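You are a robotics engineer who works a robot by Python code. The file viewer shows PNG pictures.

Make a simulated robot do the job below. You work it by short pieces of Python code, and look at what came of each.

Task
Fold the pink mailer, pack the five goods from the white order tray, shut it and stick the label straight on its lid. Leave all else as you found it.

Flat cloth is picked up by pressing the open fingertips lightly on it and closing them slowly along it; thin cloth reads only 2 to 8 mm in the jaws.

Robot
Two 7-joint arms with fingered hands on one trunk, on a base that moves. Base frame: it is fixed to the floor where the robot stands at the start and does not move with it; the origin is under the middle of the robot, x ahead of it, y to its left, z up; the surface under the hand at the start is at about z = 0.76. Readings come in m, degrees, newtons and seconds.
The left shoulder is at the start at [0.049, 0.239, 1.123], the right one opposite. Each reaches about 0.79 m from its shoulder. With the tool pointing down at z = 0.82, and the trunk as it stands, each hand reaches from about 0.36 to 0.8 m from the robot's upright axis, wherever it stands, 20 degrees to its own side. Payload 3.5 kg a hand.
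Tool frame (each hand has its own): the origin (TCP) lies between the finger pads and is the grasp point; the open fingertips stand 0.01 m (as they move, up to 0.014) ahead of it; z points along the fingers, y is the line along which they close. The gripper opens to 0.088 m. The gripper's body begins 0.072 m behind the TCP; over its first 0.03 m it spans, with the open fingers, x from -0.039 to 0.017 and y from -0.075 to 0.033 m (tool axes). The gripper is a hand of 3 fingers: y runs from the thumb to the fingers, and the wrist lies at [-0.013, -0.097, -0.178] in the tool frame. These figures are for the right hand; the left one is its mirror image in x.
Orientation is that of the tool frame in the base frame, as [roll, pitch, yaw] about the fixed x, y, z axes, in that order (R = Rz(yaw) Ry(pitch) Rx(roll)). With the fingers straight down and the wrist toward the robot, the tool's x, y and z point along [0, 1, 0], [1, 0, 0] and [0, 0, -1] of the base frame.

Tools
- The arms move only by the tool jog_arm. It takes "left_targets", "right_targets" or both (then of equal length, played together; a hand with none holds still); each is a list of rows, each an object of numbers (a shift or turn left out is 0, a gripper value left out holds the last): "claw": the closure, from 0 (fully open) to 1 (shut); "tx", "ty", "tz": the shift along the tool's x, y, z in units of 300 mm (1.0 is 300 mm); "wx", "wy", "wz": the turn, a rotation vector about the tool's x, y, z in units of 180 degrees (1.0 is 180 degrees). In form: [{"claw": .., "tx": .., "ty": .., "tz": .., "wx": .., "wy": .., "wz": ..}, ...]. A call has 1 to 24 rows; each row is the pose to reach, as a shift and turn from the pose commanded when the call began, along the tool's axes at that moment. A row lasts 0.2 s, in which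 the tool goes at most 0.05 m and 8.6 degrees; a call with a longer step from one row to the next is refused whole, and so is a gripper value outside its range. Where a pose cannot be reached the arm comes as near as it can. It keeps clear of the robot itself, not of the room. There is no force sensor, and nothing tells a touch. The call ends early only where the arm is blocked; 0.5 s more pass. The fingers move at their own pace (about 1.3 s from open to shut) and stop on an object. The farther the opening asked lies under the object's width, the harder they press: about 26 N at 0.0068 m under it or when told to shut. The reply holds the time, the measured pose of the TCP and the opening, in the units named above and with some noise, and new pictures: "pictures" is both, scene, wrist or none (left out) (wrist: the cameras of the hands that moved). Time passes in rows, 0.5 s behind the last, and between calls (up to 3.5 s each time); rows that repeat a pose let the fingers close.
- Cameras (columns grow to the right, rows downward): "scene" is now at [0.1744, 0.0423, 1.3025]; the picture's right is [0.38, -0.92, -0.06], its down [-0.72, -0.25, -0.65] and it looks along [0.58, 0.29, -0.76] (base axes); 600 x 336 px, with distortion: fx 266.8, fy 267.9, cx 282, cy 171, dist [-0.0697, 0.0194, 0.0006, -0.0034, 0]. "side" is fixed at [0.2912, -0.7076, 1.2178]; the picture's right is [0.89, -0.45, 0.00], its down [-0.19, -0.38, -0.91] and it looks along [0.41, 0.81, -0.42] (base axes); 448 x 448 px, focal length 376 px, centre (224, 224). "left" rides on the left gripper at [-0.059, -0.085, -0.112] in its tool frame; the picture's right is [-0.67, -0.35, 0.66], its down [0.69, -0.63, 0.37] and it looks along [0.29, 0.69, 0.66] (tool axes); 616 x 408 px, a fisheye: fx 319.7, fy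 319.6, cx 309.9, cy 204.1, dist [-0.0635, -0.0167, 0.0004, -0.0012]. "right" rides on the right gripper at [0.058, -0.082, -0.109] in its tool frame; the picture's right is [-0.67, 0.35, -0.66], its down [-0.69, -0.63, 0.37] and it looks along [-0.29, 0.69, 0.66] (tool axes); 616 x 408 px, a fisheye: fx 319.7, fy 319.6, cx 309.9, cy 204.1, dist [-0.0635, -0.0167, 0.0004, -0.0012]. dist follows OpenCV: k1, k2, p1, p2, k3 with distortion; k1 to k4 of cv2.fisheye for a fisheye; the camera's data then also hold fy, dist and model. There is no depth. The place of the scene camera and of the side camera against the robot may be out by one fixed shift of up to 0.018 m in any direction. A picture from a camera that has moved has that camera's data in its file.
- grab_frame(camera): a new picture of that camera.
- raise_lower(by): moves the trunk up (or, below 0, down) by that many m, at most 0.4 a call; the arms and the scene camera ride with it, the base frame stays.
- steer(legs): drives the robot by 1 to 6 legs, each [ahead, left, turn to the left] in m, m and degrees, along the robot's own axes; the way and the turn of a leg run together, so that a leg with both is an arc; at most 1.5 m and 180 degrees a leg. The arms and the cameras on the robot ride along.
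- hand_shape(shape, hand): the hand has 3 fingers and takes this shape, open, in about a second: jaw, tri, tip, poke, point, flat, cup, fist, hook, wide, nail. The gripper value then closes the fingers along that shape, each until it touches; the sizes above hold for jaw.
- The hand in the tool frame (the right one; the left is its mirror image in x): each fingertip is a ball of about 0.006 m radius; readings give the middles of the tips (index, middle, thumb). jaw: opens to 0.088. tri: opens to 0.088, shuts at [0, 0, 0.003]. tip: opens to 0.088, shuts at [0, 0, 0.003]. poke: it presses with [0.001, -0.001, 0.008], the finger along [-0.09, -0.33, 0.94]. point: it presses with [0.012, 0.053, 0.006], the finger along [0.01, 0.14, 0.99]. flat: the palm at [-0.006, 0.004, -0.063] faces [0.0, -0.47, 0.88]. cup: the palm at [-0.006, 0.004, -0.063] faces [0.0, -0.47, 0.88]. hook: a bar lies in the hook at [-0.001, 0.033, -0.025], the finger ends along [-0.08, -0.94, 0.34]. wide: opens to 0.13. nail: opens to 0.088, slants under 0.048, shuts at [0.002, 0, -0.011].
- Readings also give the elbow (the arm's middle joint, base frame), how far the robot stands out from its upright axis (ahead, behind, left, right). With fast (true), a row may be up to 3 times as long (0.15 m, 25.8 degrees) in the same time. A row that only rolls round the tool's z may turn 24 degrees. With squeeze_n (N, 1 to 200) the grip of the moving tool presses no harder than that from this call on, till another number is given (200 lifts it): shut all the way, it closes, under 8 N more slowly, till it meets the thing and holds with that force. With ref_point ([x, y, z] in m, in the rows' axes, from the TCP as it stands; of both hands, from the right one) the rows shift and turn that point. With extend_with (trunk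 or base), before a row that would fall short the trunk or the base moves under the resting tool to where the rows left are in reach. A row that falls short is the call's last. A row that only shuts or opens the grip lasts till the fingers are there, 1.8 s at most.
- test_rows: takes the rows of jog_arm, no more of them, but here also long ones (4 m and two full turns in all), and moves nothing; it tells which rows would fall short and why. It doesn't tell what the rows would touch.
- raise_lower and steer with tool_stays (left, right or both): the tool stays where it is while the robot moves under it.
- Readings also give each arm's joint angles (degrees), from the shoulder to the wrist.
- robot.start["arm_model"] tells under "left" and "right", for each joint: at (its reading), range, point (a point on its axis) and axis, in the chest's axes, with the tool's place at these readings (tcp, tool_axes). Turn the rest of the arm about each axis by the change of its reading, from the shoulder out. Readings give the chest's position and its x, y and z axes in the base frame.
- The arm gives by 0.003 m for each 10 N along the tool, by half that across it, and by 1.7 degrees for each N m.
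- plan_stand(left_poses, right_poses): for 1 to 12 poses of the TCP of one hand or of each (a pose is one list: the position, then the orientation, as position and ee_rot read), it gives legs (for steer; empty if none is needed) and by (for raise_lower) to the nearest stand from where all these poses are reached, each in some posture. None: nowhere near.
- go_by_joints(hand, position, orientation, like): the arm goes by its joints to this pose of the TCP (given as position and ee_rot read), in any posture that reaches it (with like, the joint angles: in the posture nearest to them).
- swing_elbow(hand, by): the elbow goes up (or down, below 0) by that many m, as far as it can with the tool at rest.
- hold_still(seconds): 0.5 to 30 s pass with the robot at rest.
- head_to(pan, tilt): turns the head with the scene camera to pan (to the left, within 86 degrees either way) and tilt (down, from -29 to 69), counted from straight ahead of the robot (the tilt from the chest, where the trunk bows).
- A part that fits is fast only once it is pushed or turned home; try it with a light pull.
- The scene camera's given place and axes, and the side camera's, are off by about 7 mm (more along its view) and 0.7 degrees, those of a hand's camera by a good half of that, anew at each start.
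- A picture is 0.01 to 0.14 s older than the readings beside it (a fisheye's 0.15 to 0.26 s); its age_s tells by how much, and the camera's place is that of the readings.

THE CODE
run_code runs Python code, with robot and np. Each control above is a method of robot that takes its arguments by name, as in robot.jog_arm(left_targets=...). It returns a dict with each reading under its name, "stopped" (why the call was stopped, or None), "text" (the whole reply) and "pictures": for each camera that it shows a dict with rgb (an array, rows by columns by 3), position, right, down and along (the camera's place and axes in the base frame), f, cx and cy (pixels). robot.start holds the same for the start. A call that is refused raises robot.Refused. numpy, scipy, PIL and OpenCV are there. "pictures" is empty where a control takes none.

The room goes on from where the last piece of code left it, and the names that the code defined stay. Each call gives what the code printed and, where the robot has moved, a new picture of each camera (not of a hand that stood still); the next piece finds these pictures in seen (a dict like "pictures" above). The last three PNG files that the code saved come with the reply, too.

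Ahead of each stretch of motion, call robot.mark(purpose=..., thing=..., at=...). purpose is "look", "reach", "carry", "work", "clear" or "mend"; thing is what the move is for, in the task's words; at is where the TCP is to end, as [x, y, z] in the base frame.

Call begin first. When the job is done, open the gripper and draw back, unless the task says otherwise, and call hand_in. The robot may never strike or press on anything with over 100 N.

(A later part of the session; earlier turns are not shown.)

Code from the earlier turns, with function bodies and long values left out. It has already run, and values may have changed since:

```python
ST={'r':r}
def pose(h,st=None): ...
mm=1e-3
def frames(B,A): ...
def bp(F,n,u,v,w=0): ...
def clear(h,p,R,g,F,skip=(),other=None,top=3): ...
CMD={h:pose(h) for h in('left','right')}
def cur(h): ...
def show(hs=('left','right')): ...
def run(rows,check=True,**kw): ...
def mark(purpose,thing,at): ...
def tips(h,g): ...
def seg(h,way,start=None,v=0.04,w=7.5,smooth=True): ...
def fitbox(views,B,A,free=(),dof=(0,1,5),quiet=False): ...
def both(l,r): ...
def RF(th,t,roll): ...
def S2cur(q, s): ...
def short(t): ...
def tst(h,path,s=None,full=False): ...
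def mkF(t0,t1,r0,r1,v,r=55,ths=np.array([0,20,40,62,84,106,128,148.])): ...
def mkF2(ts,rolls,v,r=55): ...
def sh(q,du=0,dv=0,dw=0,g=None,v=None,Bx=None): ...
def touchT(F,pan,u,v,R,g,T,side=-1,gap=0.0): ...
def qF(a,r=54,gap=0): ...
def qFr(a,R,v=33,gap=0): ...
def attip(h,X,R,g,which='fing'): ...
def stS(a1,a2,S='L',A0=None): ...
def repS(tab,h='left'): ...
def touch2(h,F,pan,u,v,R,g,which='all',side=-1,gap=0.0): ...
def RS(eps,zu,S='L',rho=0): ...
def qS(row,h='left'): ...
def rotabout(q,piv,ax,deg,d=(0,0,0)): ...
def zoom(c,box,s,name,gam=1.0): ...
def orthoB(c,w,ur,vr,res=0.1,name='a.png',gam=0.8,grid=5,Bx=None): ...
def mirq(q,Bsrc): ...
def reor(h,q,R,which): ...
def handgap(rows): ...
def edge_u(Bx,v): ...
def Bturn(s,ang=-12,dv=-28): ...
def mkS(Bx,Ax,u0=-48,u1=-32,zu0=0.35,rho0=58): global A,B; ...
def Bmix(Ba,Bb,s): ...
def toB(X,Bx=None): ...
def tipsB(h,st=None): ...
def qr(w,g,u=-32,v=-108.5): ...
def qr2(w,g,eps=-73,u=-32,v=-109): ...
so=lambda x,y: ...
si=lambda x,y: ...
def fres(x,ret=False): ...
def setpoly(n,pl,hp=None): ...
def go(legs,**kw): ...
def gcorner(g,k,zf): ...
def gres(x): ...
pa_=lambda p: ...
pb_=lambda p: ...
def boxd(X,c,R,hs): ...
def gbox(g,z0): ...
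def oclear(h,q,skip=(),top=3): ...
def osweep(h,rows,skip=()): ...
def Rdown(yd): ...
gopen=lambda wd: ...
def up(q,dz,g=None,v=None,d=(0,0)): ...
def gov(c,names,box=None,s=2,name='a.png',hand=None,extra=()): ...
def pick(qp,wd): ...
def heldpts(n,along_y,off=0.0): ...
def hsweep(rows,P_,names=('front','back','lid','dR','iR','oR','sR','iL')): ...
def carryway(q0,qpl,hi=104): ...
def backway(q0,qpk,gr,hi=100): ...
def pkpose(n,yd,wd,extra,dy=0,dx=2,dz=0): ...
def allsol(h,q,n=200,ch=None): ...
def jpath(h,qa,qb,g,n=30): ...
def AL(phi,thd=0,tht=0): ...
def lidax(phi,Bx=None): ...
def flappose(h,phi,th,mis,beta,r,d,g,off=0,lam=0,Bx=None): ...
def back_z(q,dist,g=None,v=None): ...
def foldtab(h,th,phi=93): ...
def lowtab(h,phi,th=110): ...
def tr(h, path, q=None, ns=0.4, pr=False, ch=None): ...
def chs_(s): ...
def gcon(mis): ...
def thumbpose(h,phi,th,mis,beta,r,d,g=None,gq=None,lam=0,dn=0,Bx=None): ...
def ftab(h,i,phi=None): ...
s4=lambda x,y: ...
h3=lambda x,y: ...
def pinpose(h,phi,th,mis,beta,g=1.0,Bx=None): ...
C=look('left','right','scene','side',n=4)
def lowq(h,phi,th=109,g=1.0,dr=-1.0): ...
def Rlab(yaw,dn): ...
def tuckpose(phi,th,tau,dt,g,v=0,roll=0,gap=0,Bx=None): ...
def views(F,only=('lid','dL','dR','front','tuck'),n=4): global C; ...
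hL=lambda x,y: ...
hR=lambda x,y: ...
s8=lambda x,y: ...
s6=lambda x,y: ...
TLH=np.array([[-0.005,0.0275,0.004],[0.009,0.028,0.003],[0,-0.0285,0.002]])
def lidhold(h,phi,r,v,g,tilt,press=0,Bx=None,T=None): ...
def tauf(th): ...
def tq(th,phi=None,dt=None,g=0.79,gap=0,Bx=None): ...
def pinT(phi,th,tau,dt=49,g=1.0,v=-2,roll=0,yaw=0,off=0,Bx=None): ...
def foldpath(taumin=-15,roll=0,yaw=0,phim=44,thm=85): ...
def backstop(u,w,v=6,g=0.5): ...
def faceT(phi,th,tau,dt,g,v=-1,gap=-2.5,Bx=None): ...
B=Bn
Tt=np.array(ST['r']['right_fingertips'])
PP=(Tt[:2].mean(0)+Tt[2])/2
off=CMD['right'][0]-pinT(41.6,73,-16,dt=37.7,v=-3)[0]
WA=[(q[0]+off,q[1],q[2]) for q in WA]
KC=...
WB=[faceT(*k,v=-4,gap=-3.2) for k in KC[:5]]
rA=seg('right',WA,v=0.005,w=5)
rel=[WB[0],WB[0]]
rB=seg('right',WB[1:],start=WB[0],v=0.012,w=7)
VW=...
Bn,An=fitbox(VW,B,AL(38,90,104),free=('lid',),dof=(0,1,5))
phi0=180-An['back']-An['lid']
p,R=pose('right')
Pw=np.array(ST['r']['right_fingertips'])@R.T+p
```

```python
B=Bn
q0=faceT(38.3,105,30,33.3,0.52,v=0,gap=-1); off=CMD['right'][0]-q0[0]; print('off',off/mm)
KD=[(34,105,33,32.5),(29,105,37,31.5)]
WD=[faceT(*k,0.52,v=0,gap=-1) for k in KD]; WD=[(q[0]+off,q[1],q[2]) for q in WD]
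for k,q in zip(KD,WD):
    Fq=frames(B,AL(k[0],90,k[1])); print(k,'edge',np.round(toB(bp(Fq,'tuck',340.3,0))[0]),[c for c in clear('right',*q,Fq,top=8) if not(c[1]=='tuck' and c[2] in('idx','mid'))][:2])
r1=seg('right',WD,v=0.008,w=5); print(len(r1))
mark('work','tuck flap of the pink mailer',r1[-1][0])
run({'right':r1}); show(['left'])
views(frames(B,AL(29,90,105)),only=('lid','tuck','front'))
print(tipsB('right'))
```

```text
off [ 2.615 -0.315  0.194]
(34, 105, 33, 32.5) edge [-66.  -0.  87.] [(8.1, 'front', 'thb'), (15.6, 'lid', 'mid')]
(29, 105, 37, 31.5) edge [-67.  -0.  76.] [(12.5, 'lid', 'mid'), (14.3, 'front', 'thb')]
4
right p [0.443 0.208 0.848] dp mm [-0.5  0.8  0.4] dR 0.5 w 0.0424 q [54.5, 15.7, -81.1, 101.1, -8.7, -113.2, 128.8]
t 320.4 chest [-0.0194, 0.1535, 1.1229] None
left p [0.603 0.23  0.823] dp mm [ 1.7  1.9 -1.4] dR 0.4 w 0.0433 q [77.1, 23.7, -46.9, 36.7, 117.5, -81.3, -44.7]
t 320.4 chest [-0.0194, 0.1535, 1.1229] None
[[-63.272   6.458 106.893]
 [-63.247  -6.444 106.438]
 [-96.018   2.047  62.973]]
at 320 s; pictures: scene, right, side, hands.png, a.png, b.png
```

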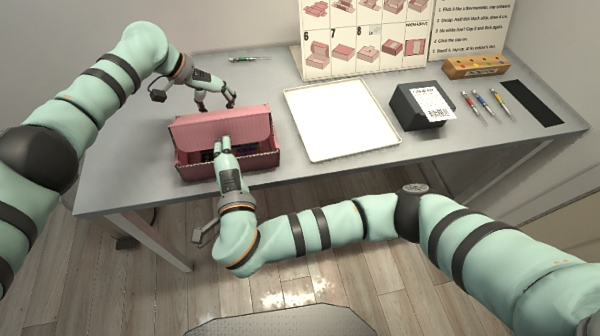

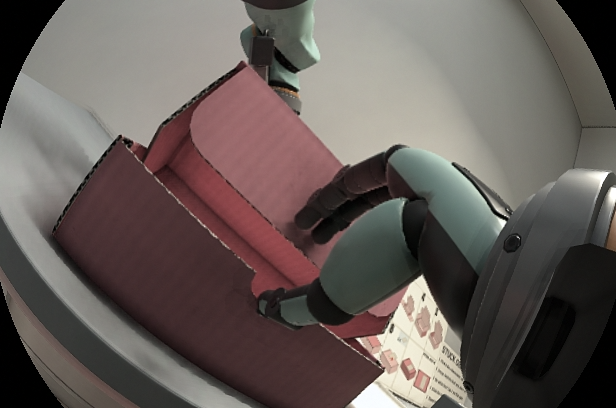

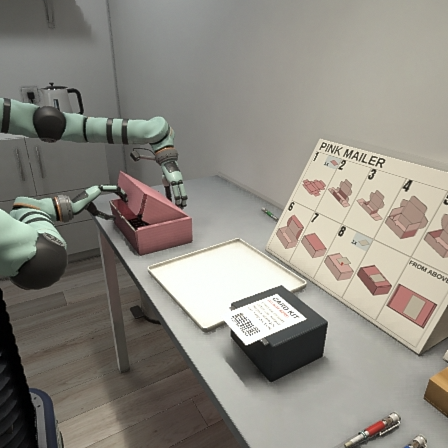

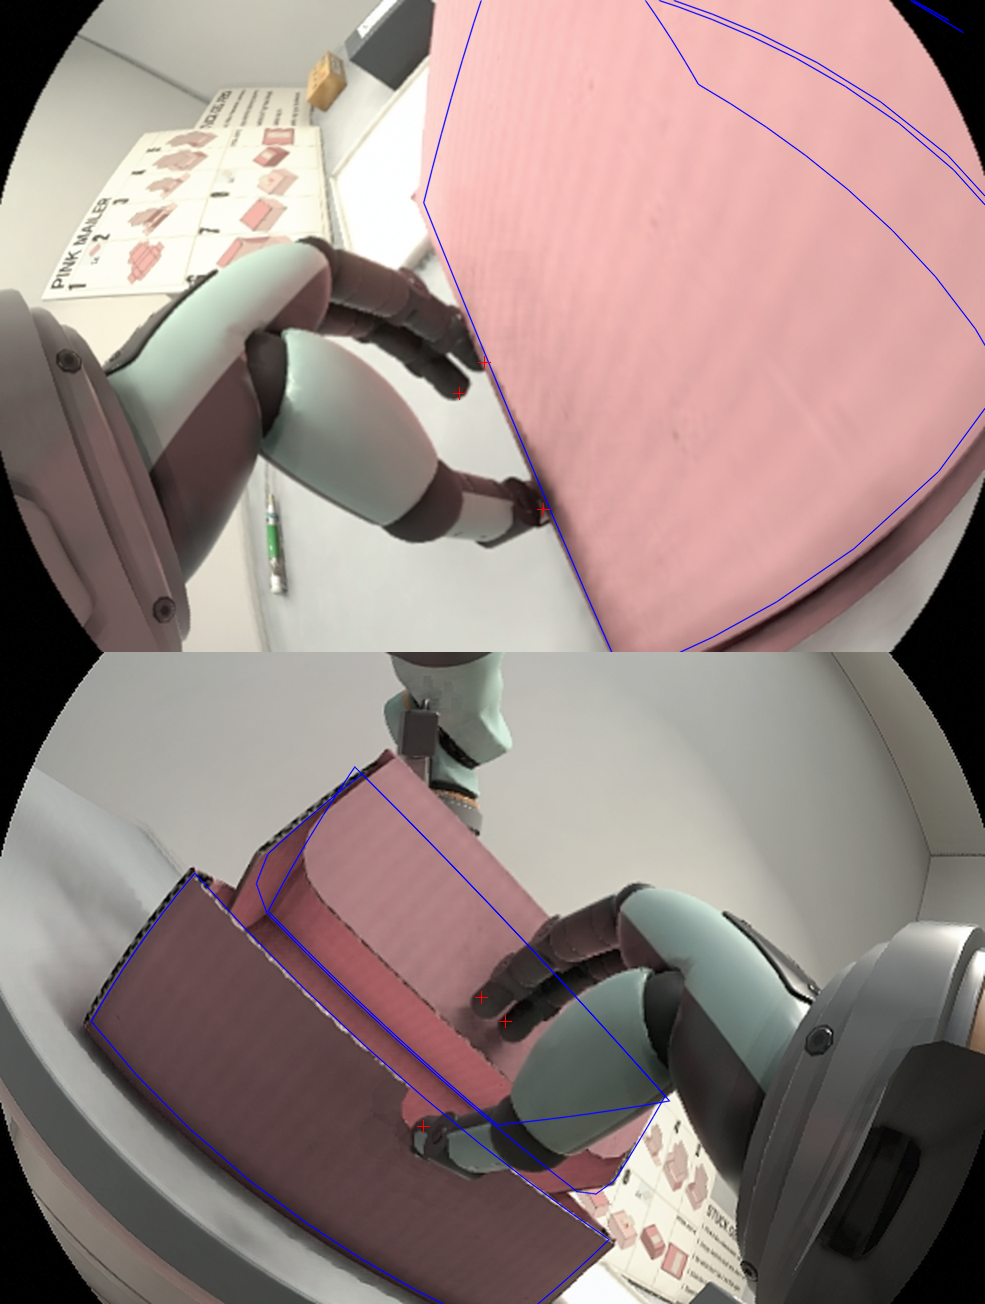

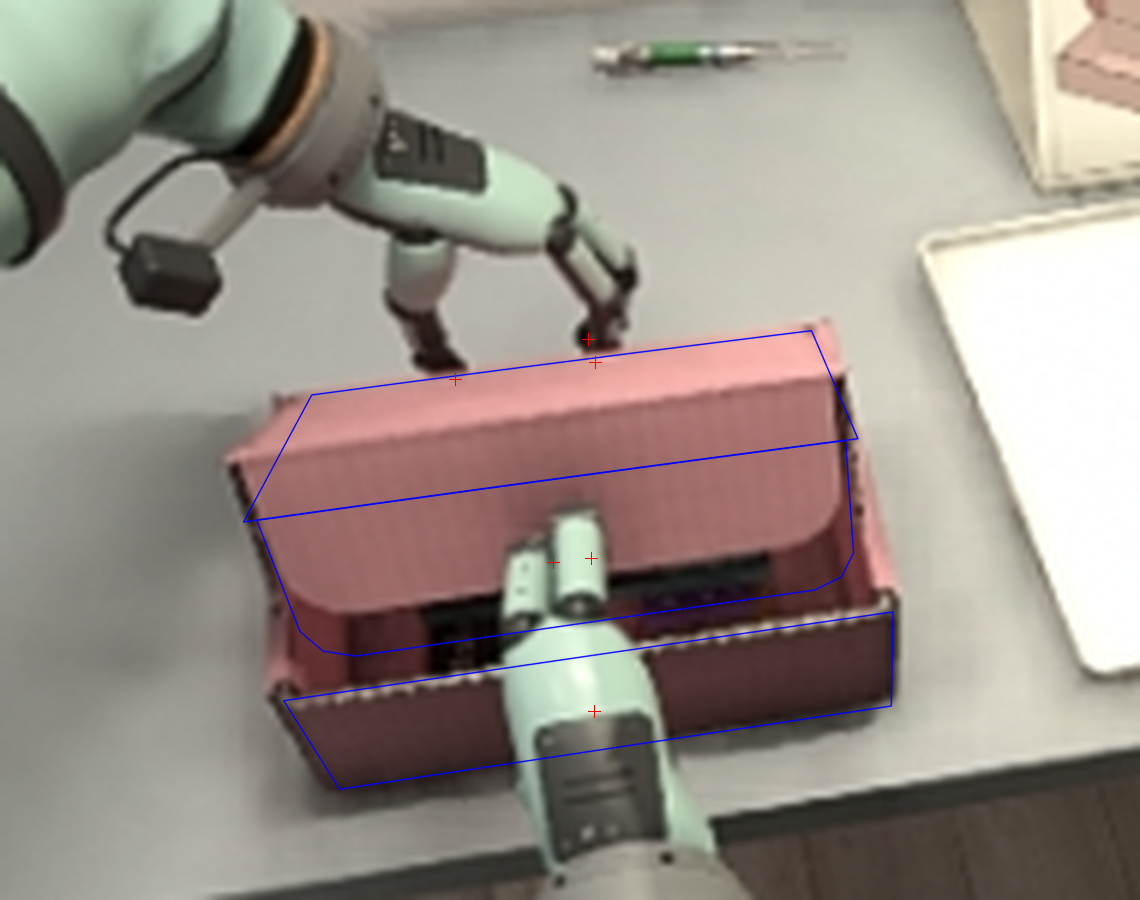

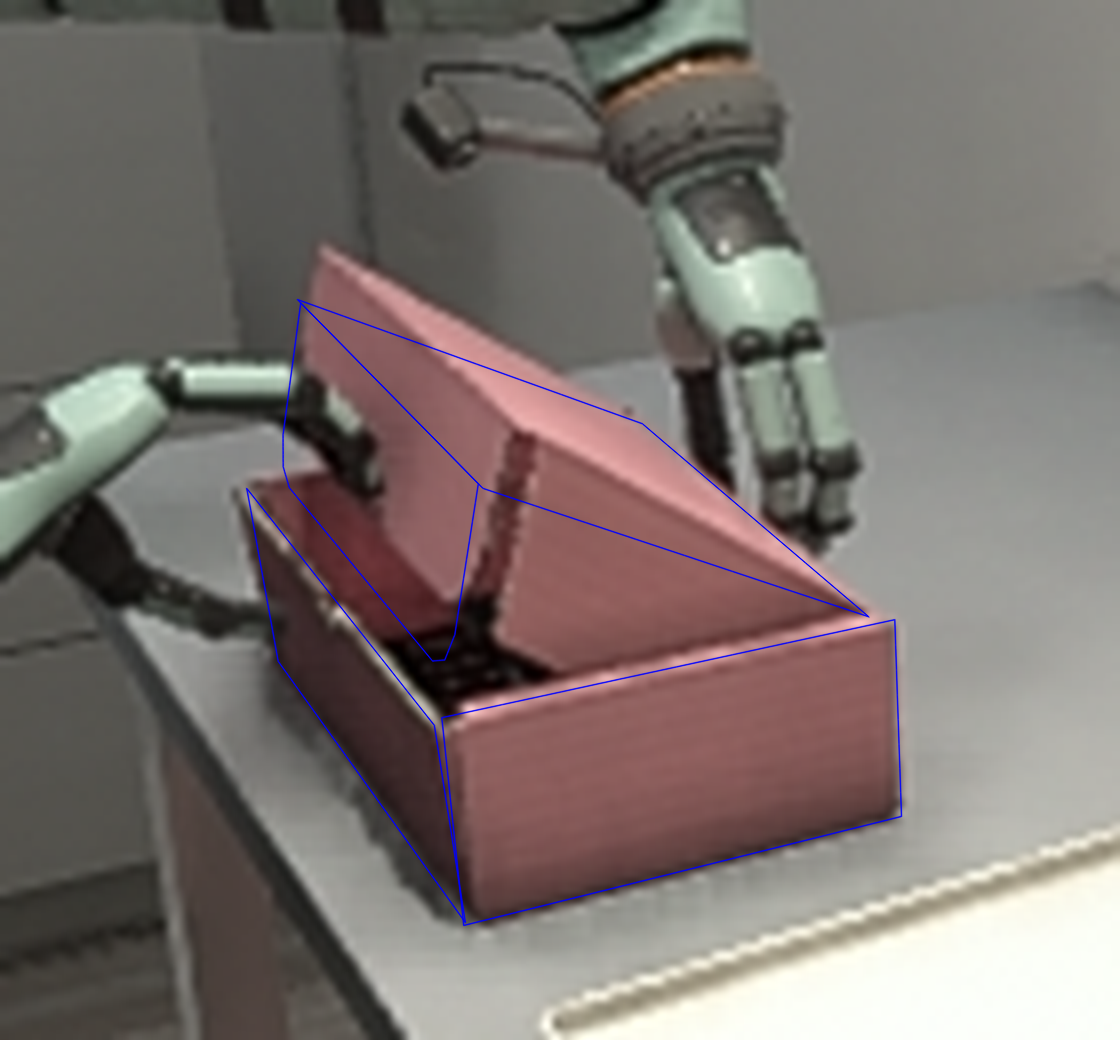

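```python
phiN=37.4
print(TLH, tips('left',0.5))
Fq=frames(B,AL(phiN,90,105))
p,R=pose('right'); Pw=np.array(ST['r']['right_fingertips'])@R.T+p; print(((Pw-Fq['tuck'][0])@Fq['tuck'][1]/mm-[278.7,0,0]).round(1))
print(tipsB('left'), toB(CMD['left'][0]))
TL=np.array([[-0.0052,0.0277,0.0031],[0.0094,0.0266,0.0038],[-0.0002,-0.0288,0.0026]])
def lh(phi,r,v=6,press=0,tilt=2): return lidhold('left',phi,r,v,0.5,tilt,press,T=TL)
q=cur('left')
WL=[(q[0]+B[1]@np.array([0.8,0,12])*mm,q[1],0.5),lh(phiN,4,14,-3.5),lh(phiN,30,10,-3),lh(phiN,60,6,-2)]
l1=seg('left',WL,v=0.014)
for x in l1: print(np.round(toB(x[0])[0]),clear('left',*x,Fq,top=2))
PH=[34,30,26,22.5,19.5]
l2=[lh(ph,60,6,1.0) for ph in PH]
RD=[None,(28.5,105,37,31.5),(26,105,38,31.5),(22.5,105,39,31.5),(19.5,104,40,31.5)]
r2=[cur('right')]+[(lambda q:(q[0]+off*0.6,q[1],q[2]))(faceT(*k,0.52,v=0,gap=-1)) for k in RD[1:]]
for ph,x,y in zip(PH,l2,r2):
    Fq=frames(B,AL(ph,90,105)); print(ph,'edge',np.round(toB(bp(Fq,'tuck',340.3,0))[0]),'fing',np.round(toB(y[0]+y[1]@tips('right',y[2])[:2].mean(0))[0],1),[c for c in clear('right',*y,Fq,top=8) if not(c[1]=='tuck' and c[2] in('idx','mid'))][:2],handgap(x,y) if 0 else '')
```

```text
[[-0.005  0.028  0.004]
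 [ 0.009  0.028  0.003]
 [ 0.    -0.029  0.002]] [[-0.005  0.028  0.003]
 [ 0.009  0.028  0.003]
 [-0.    -0.029  0.002]]
[[ 50.5   6.5  -3.5]
 [ 50.9  -6.4  -3.3]
 [103.6   2.  -17. ]]
[[ 75.509 -11.571  59.297]
 [ 90.006  -9.382  58.374]
 [ 76.138  45.436  59.193]] [[76.731 14.59  63.293]]
[77. 15. 76.] [(0.9, 'back', 'idx'), (0.9, 'lid', 'idx')]
[70. 13. 86.] [(4.3, 'lid', 'thb'), (4.4, 'lid', 'idx')]
[59. 11. 94.] [(4.0, 'lid', 'idx'), (4.0, 'lid', 'thb')]
[ 49.   9. 101.] [(3.3, 'lid', 'idx'), (3.3, 'lid', 'thb')]
[ 38.   7. 108.] [(3.0, 'lid', 'idx'), (3.0, 'lid', 'thb')]
[ 28.   6. 116.] [(2.6, 'lid', 'idx'), (2.6, 'lid', 'thb')]
34 edge [-66.  -0.  87.] fing [-62.9  -0.4 106.5] [(14.3, 'front', 'thb'), (23.2, 'lid', 'mid')] 
30 edge [-67.  -0.  78.] fing [-64.3  -0.3 105.3] [(15.7, 'front', 'thb'), (16.6, 'lid', 'mid')] 
26 edge [-67.  -0.  69.] fing [-65.7  -0.3  99.4] [(12.4, 'lid', 'mid'), (18.1, 'front', 'thb')] 
22.5 edge [-67.  -0.  60.] fing [-67.4  -0.3  91. ] [(10.8, 'lid', 'mid'), (17.8, 'front', 'idx')] 
19.5 edge [-66.  -0.  53.] fing [-68.9  -0.3  84. ] [(9.4, 'lid', 'mid'), (10.6, 'front', 'idx')] 
at 320 s; pictures: none, as the robot has not moved
```

```python
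WL=[(q[0]+B[1]@np.array([1.5,0,12])*mm,q[1],0.5),lh(phiN,4,14,-2.5),lh(phiN,30,10,-2),lh(phiN,60,6,-1)]
l1=seg('left',WL,v=0.014)+[lh(ph,60,6,1.0) for ph in (35,32,29)]
mark('work','lid of the pink mailer',l1[-1][0])
run({'left':l1}); show(['right'])
views(frames(B,AL(29,90,106)),only=('lid','tuck','front'))
print(tipsB('left'),tipsB('right'))
```

```text
left p [0.548 0.218 0.87 ] dp mm [0.9 0.8 3. ] dR 0.6 w 0.0434 q [72.6, 38.2, -51.9, 72.7, 112.6, -75.7, -21.0]
t 322.7 chest [-0.0201, 0.1525, 1.1221] None
right p [0.442 0.207 0.848] dp mm [-1.6 -0.9  0.3] dR 0.3 w 0.0411 q [54.5, 15.7, -81.0, 101.3, -8.5, -113.2, 128.6]
t 322.7 chest [-0.0201, 0.1525, 1.1221] None
[[ 21.246 -21.568 106.281]
 [ 35.66  -18.797 105.69 ]
 [ 21.356  35.525 107.063]] [[-65.574   5.638 105.484]
 [-64.346  -8.056 106.274]
 [-97.283   0.378  62.923]]
at 323 s; pictures: scene, left, side, hands.png, a.png, b.png
```

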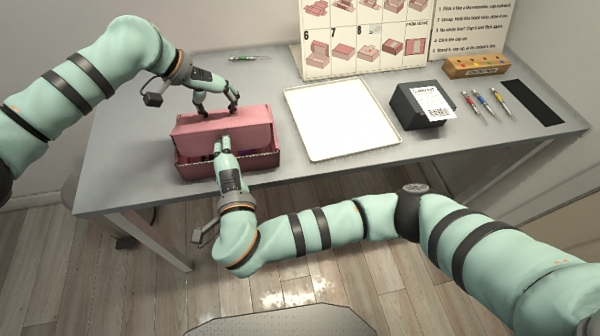

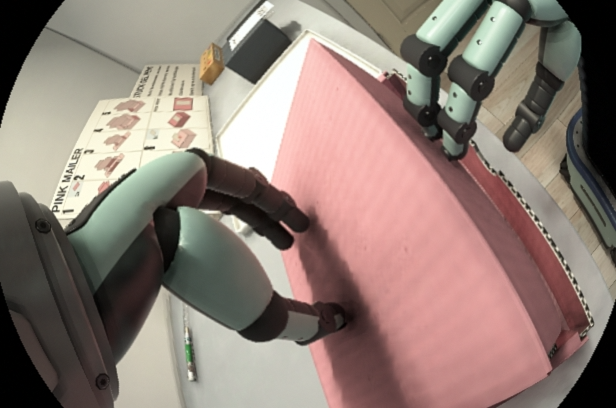

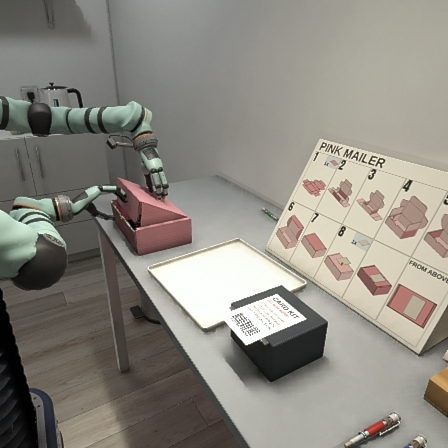

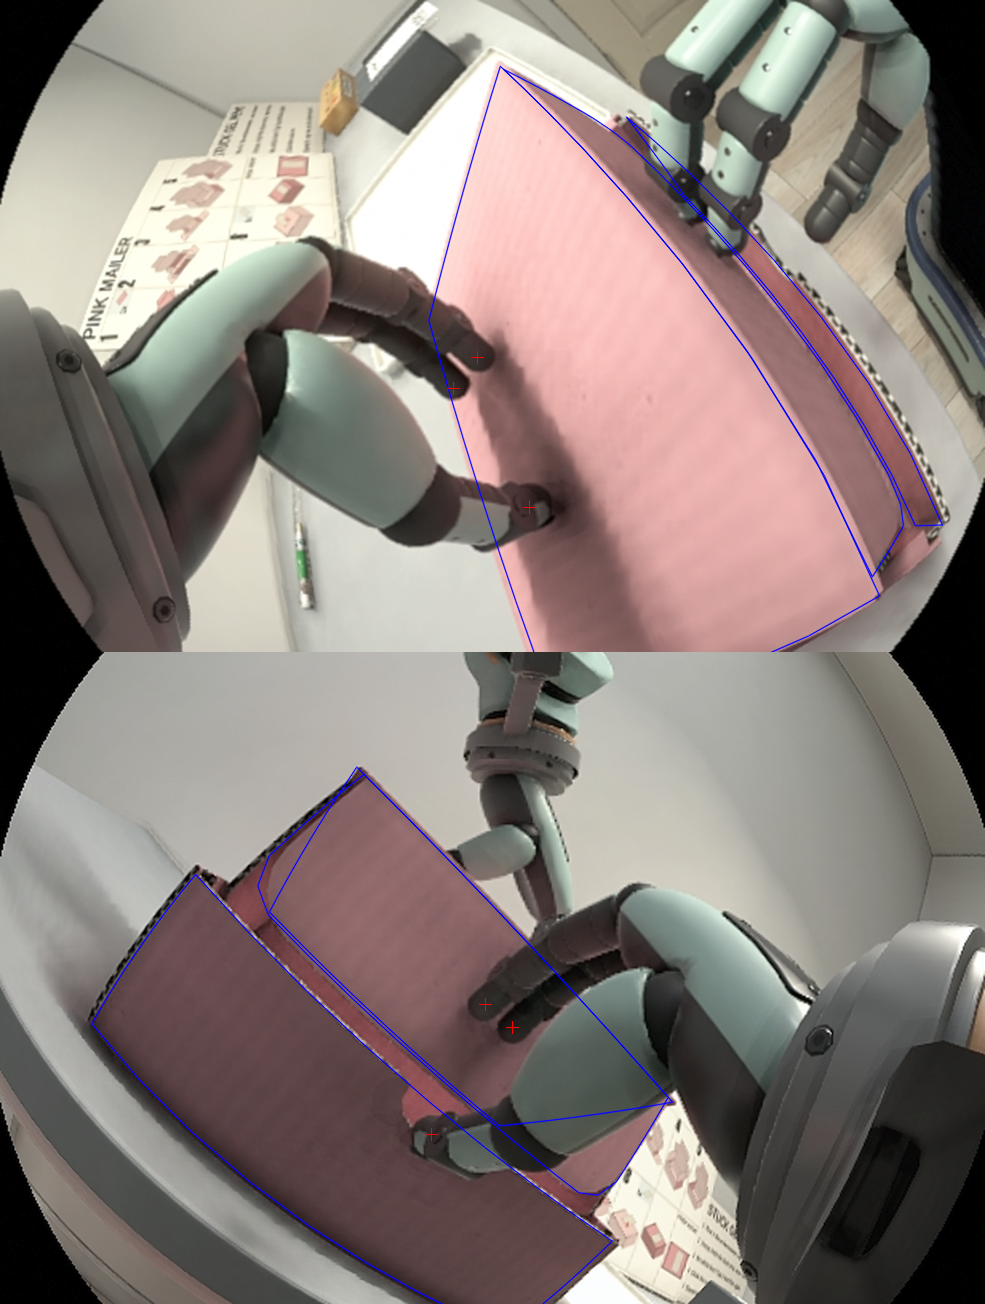

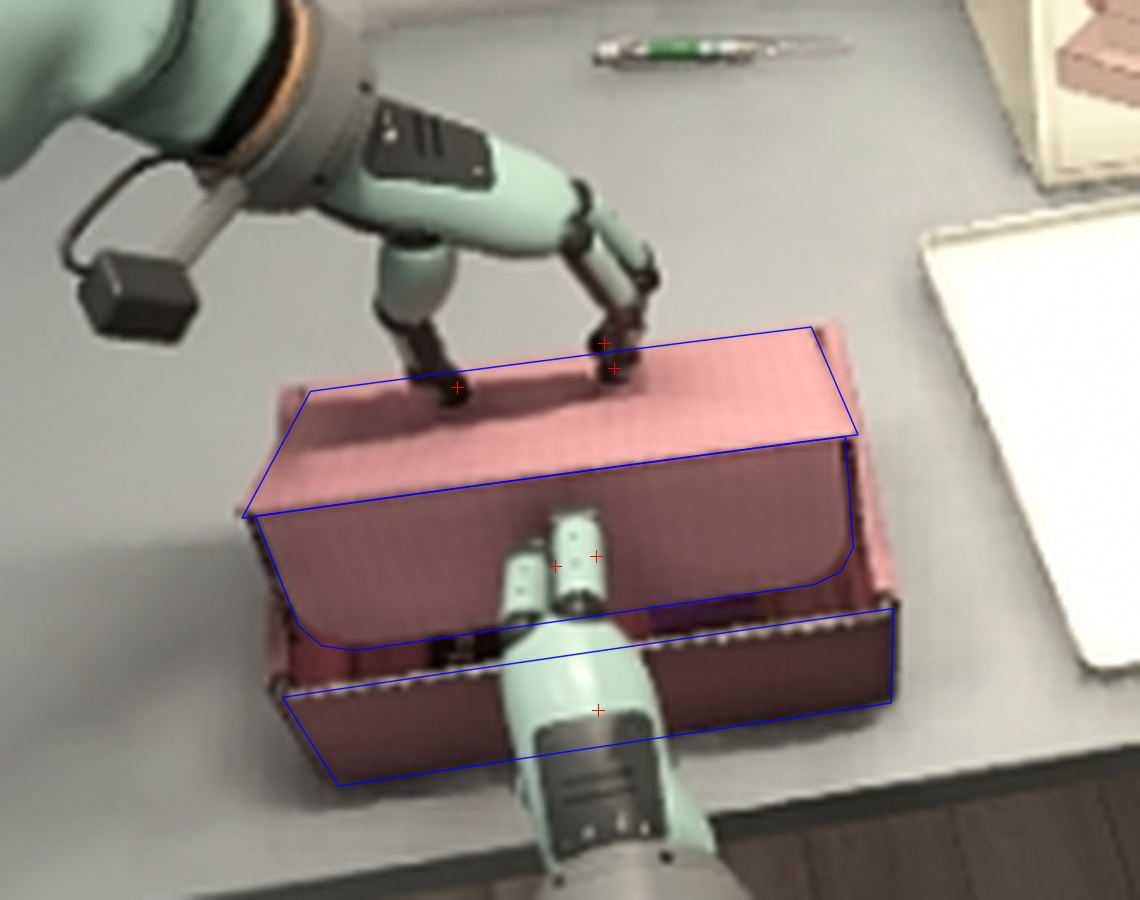

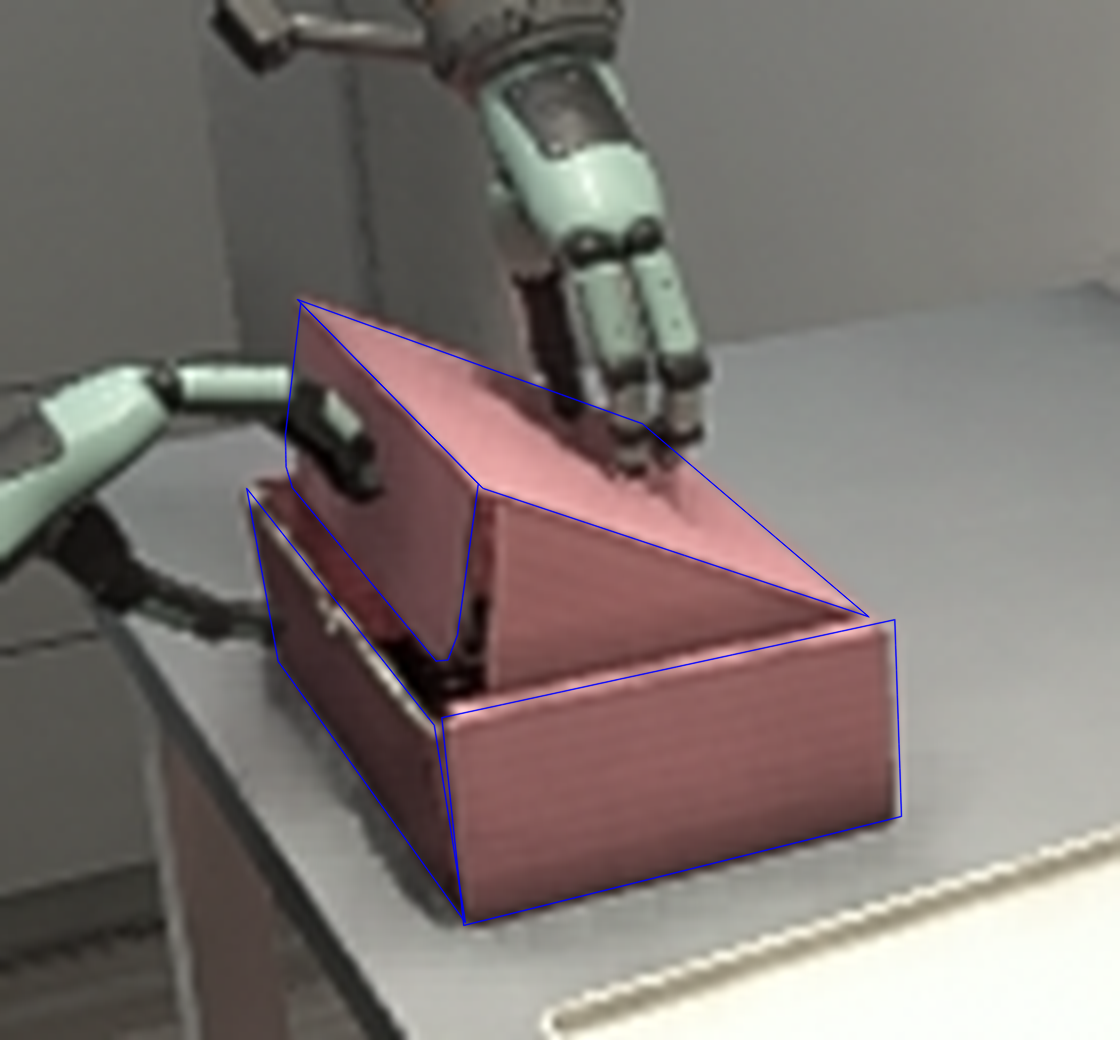

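```python
PH=[26.5,24,21.5,19.5]
l2=[lh(ph,60,6,1.2) for ph in PH]
RD=[(26.5,105.5,38,31),(24,105.5,39,30.5),(21.5,105,40,30),(19.5,104,41,29.5)]
r2=[(lambda q:(q[0]+off*0.8,q[1],q[2]))(faceT(*k,0.52,v=0,gap=-1)) for k in RD]
mark('work','tuck flap of the pink mailer',r2[-1][0])
run(both(l2,r2))
views(frames(B,AL(19.5,90,104)),only=('lid','tuck','front'))
print(tipsB('left'),tipsB('right'))
```

```text
left p [0.542 0.217 0.861] dp mm [0.2 0.7 2.8] dR 0.6 w 0.0433 q [71.6, 38.3, -52.2, 74.0, 111.3, -74.7, -20.5]
right p [0.435 0.207 0.829] dp mm [-1.8  0.   0.6] dR 0.3 w 0.0424 q [52.7, 15.4, -80.6, 101.0, -6.9, -111.9, 127.9]
t 324.1 chest [-0.0202, 0.1522, 1.1221] None
[[ 15.708 -21.337  95.99 ]
 [ 29.903 -18.863  96.621]
 [ 14.57   35.215  96.826]] [[ -69.019    7.483   87.139]
 [ -69.807   -7.118   85.989]
 [-105.686    1.527   45.085]]
at 324 s; pictures: scene, right, left, side, hands.png, a.png, b.png
```

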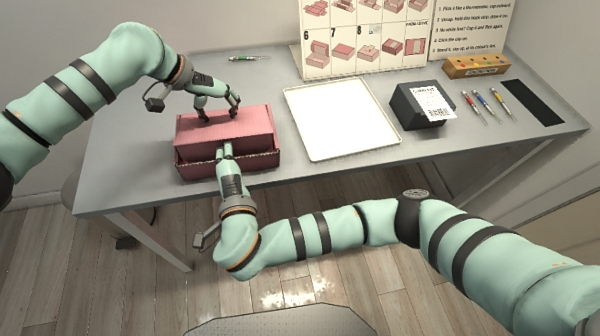

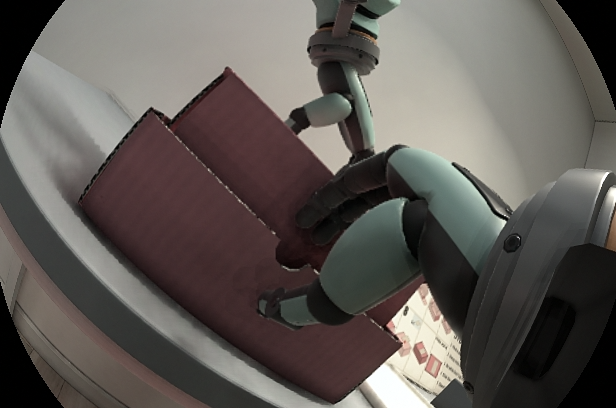

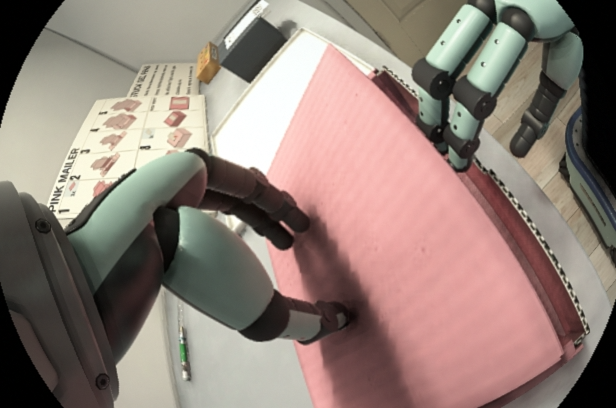

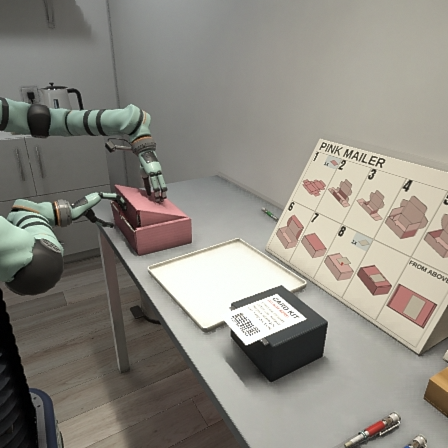

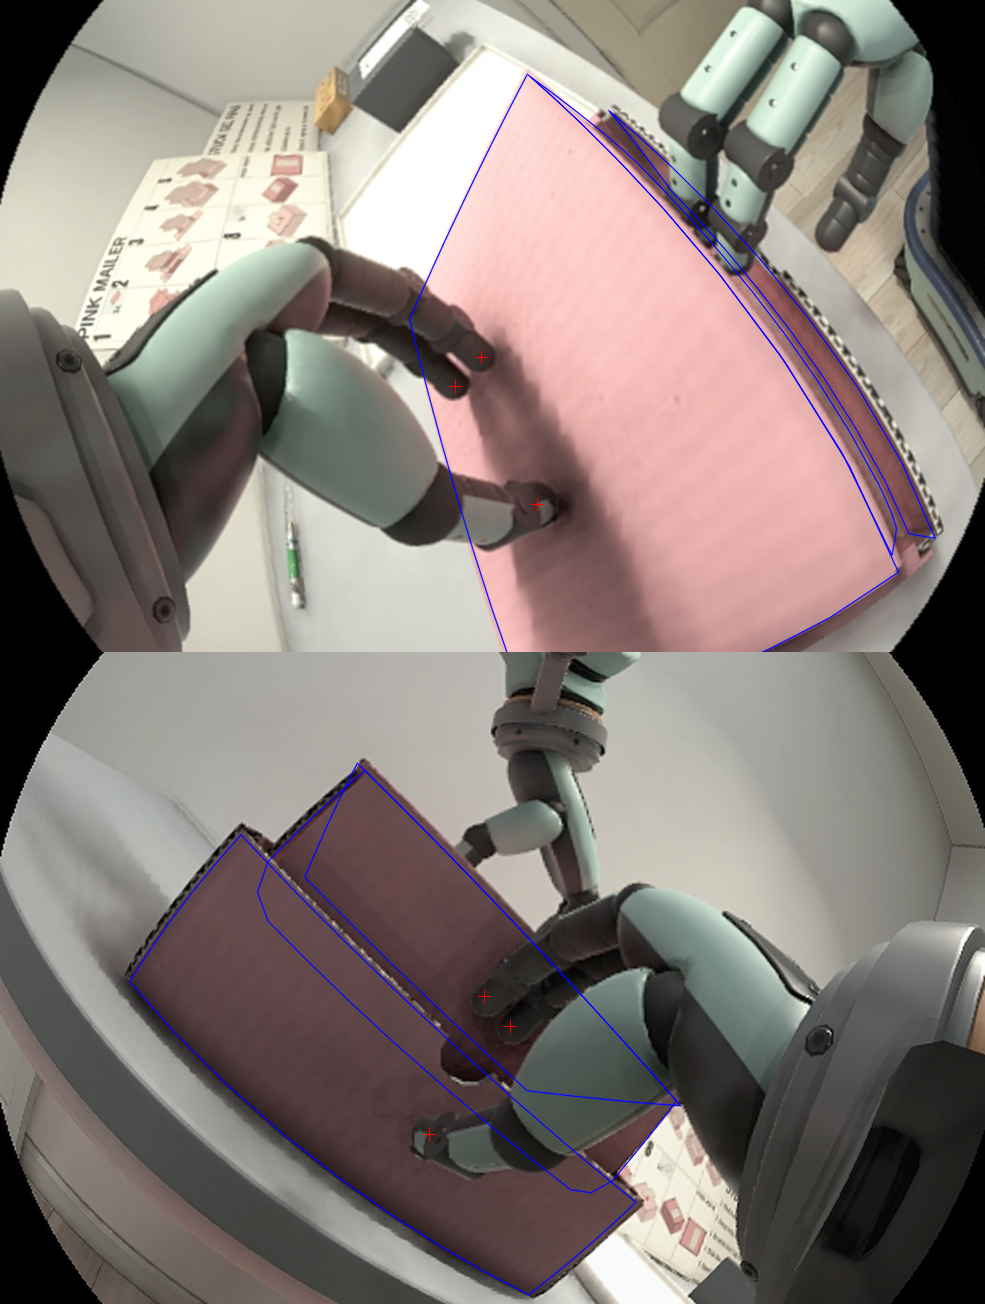

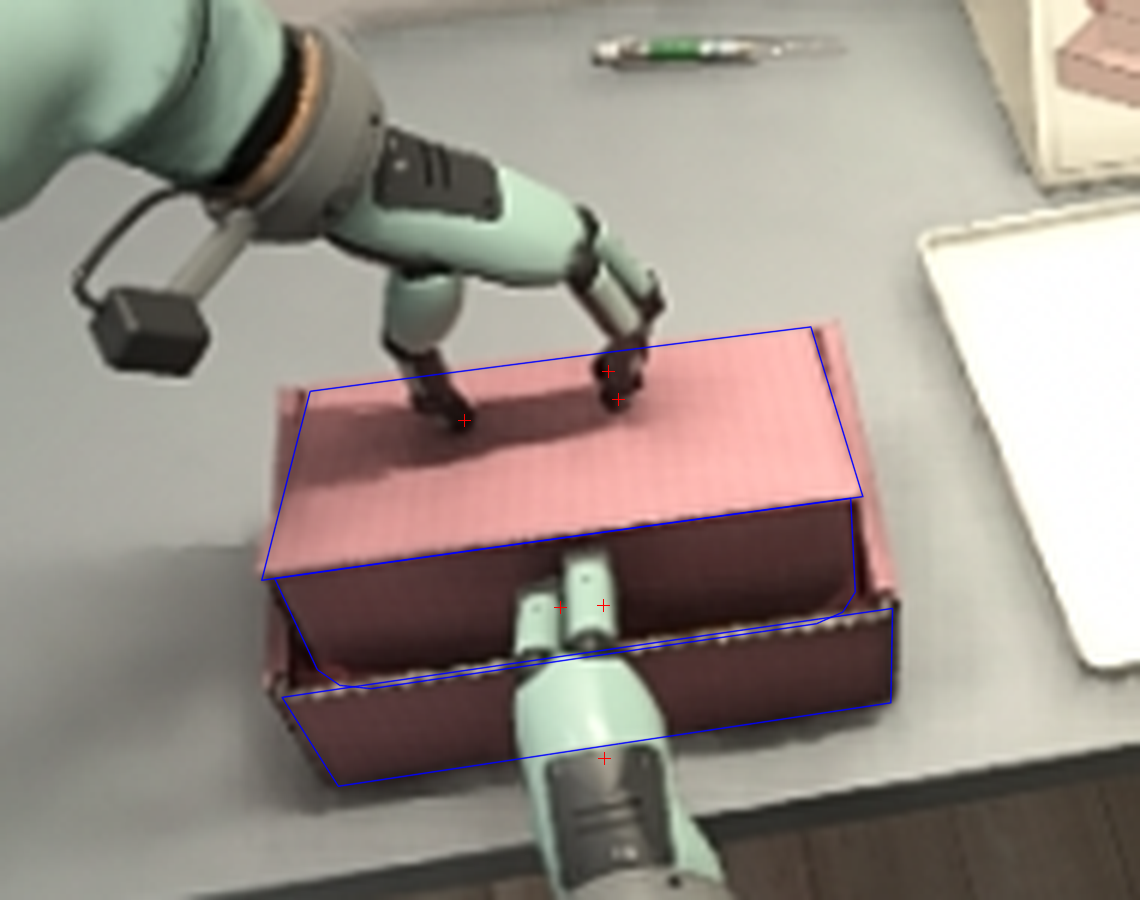

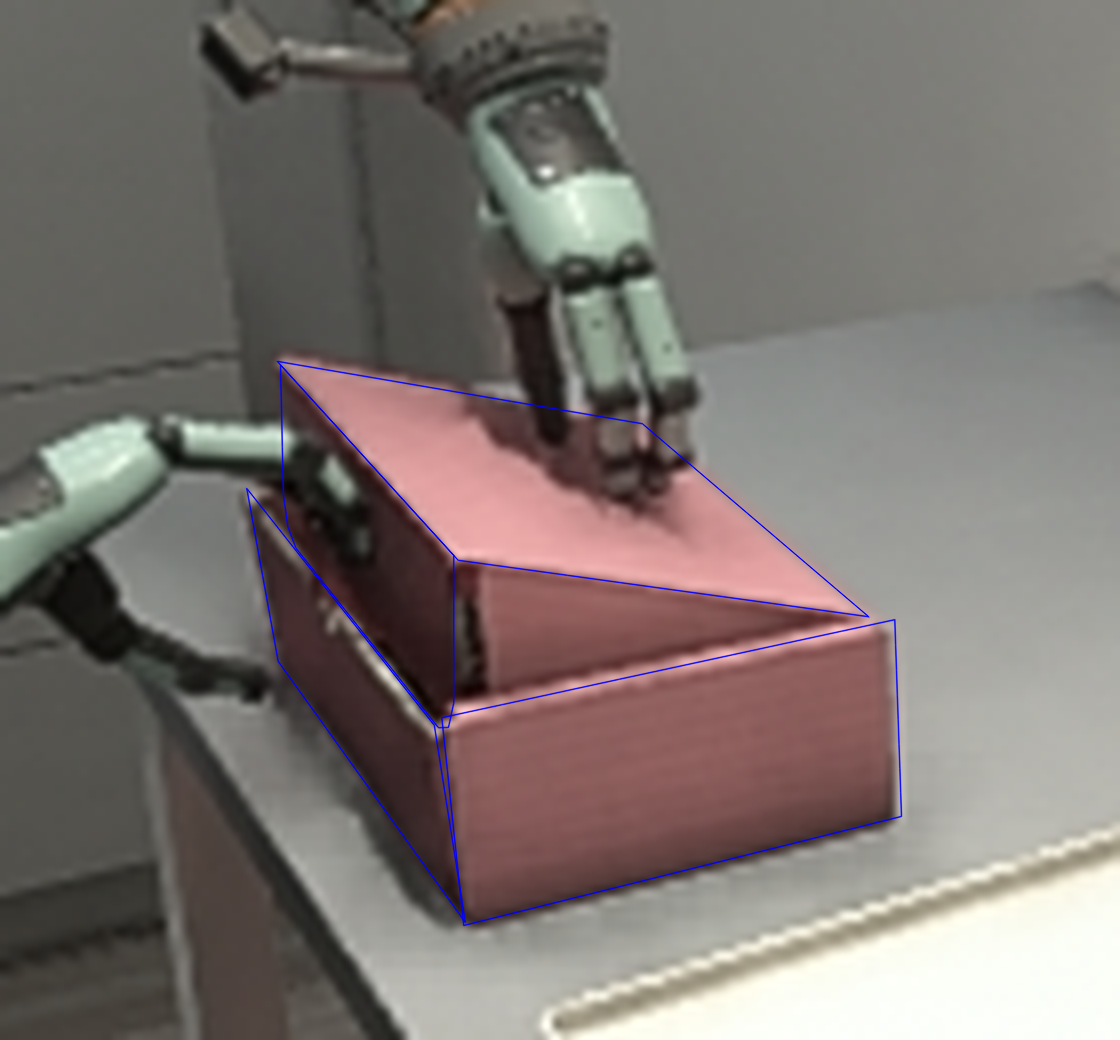

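```python
q=cur('right')
r3=seg('right',[sh(q,-12,0,6),sh(q,-35,-15,35),sh(q,-55,-45,70)],v=0.016)
l3=[lh(ph,60,6,pr) for ph,pr in ((18,1.3),(15.5,1.5),(12.5,1.8),(9.5,2),(6.5,2.2),(4,2.4),(2,2.6),(0,2.8))]
print([np.round(toB(x[0])[0]) for x in r3])
print([clear('right',*x,frames(B,AL(15,90,98)),top=1) for x in r3])
mark('work','lid of the pink mailer',l3[-1][0])
run(both(l3,r3))
views(frames(B,AL(0,90,90)),only=('lid','front','sL','sR'))
print(tipsB('left'))
```

```text
[array([-101.,    2.,   74.]), array([-110.,   -2.,   84.]), array([-119.,   -9.,   96.]), array([-126.,  -16.,  107.]), array([-132.,  -24.,  117.]), array([-138.,  -33.,  127.]), array([-143.,  -43.,  138.])]
[[(8.1, 'tuck', 'mid')], [(18.8, 'tuck', 'mid')], [(28.7, 'lid', 'mid')], [(39.3, 'lid', 'mid')], [(50.2, 'lid', 'mid')], [(61.0, 'lid', 'mid')], [(71.2, 'lid', 'mid')]]
left p [0.534 0.218 0.841] dp mm [-2.   1.2  4. ] dR 0.3 w 0.0439 q [68.4, 39.8, -53.9, 79.2, 102.3, -67.7, -11.1]
right p [0.384 0.161 0.899] dp mm [ 0.1  1.  -0.1] dR 0.3 w 0.0426 q [48.0, 22.3, -76.5, 125.0, -3.0, -124.2, 119.8]
t 326.2 chest [-0.0198, 0.1514, 1.1214] None
[[ 11.699 -21.029  77.062]
 [ 25.302 -17.795  77.977]
 [  2.376  35.481  76.569]]
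at 326 s; pictures: scene, right, left, side, hands.png, a.png, b.png
```

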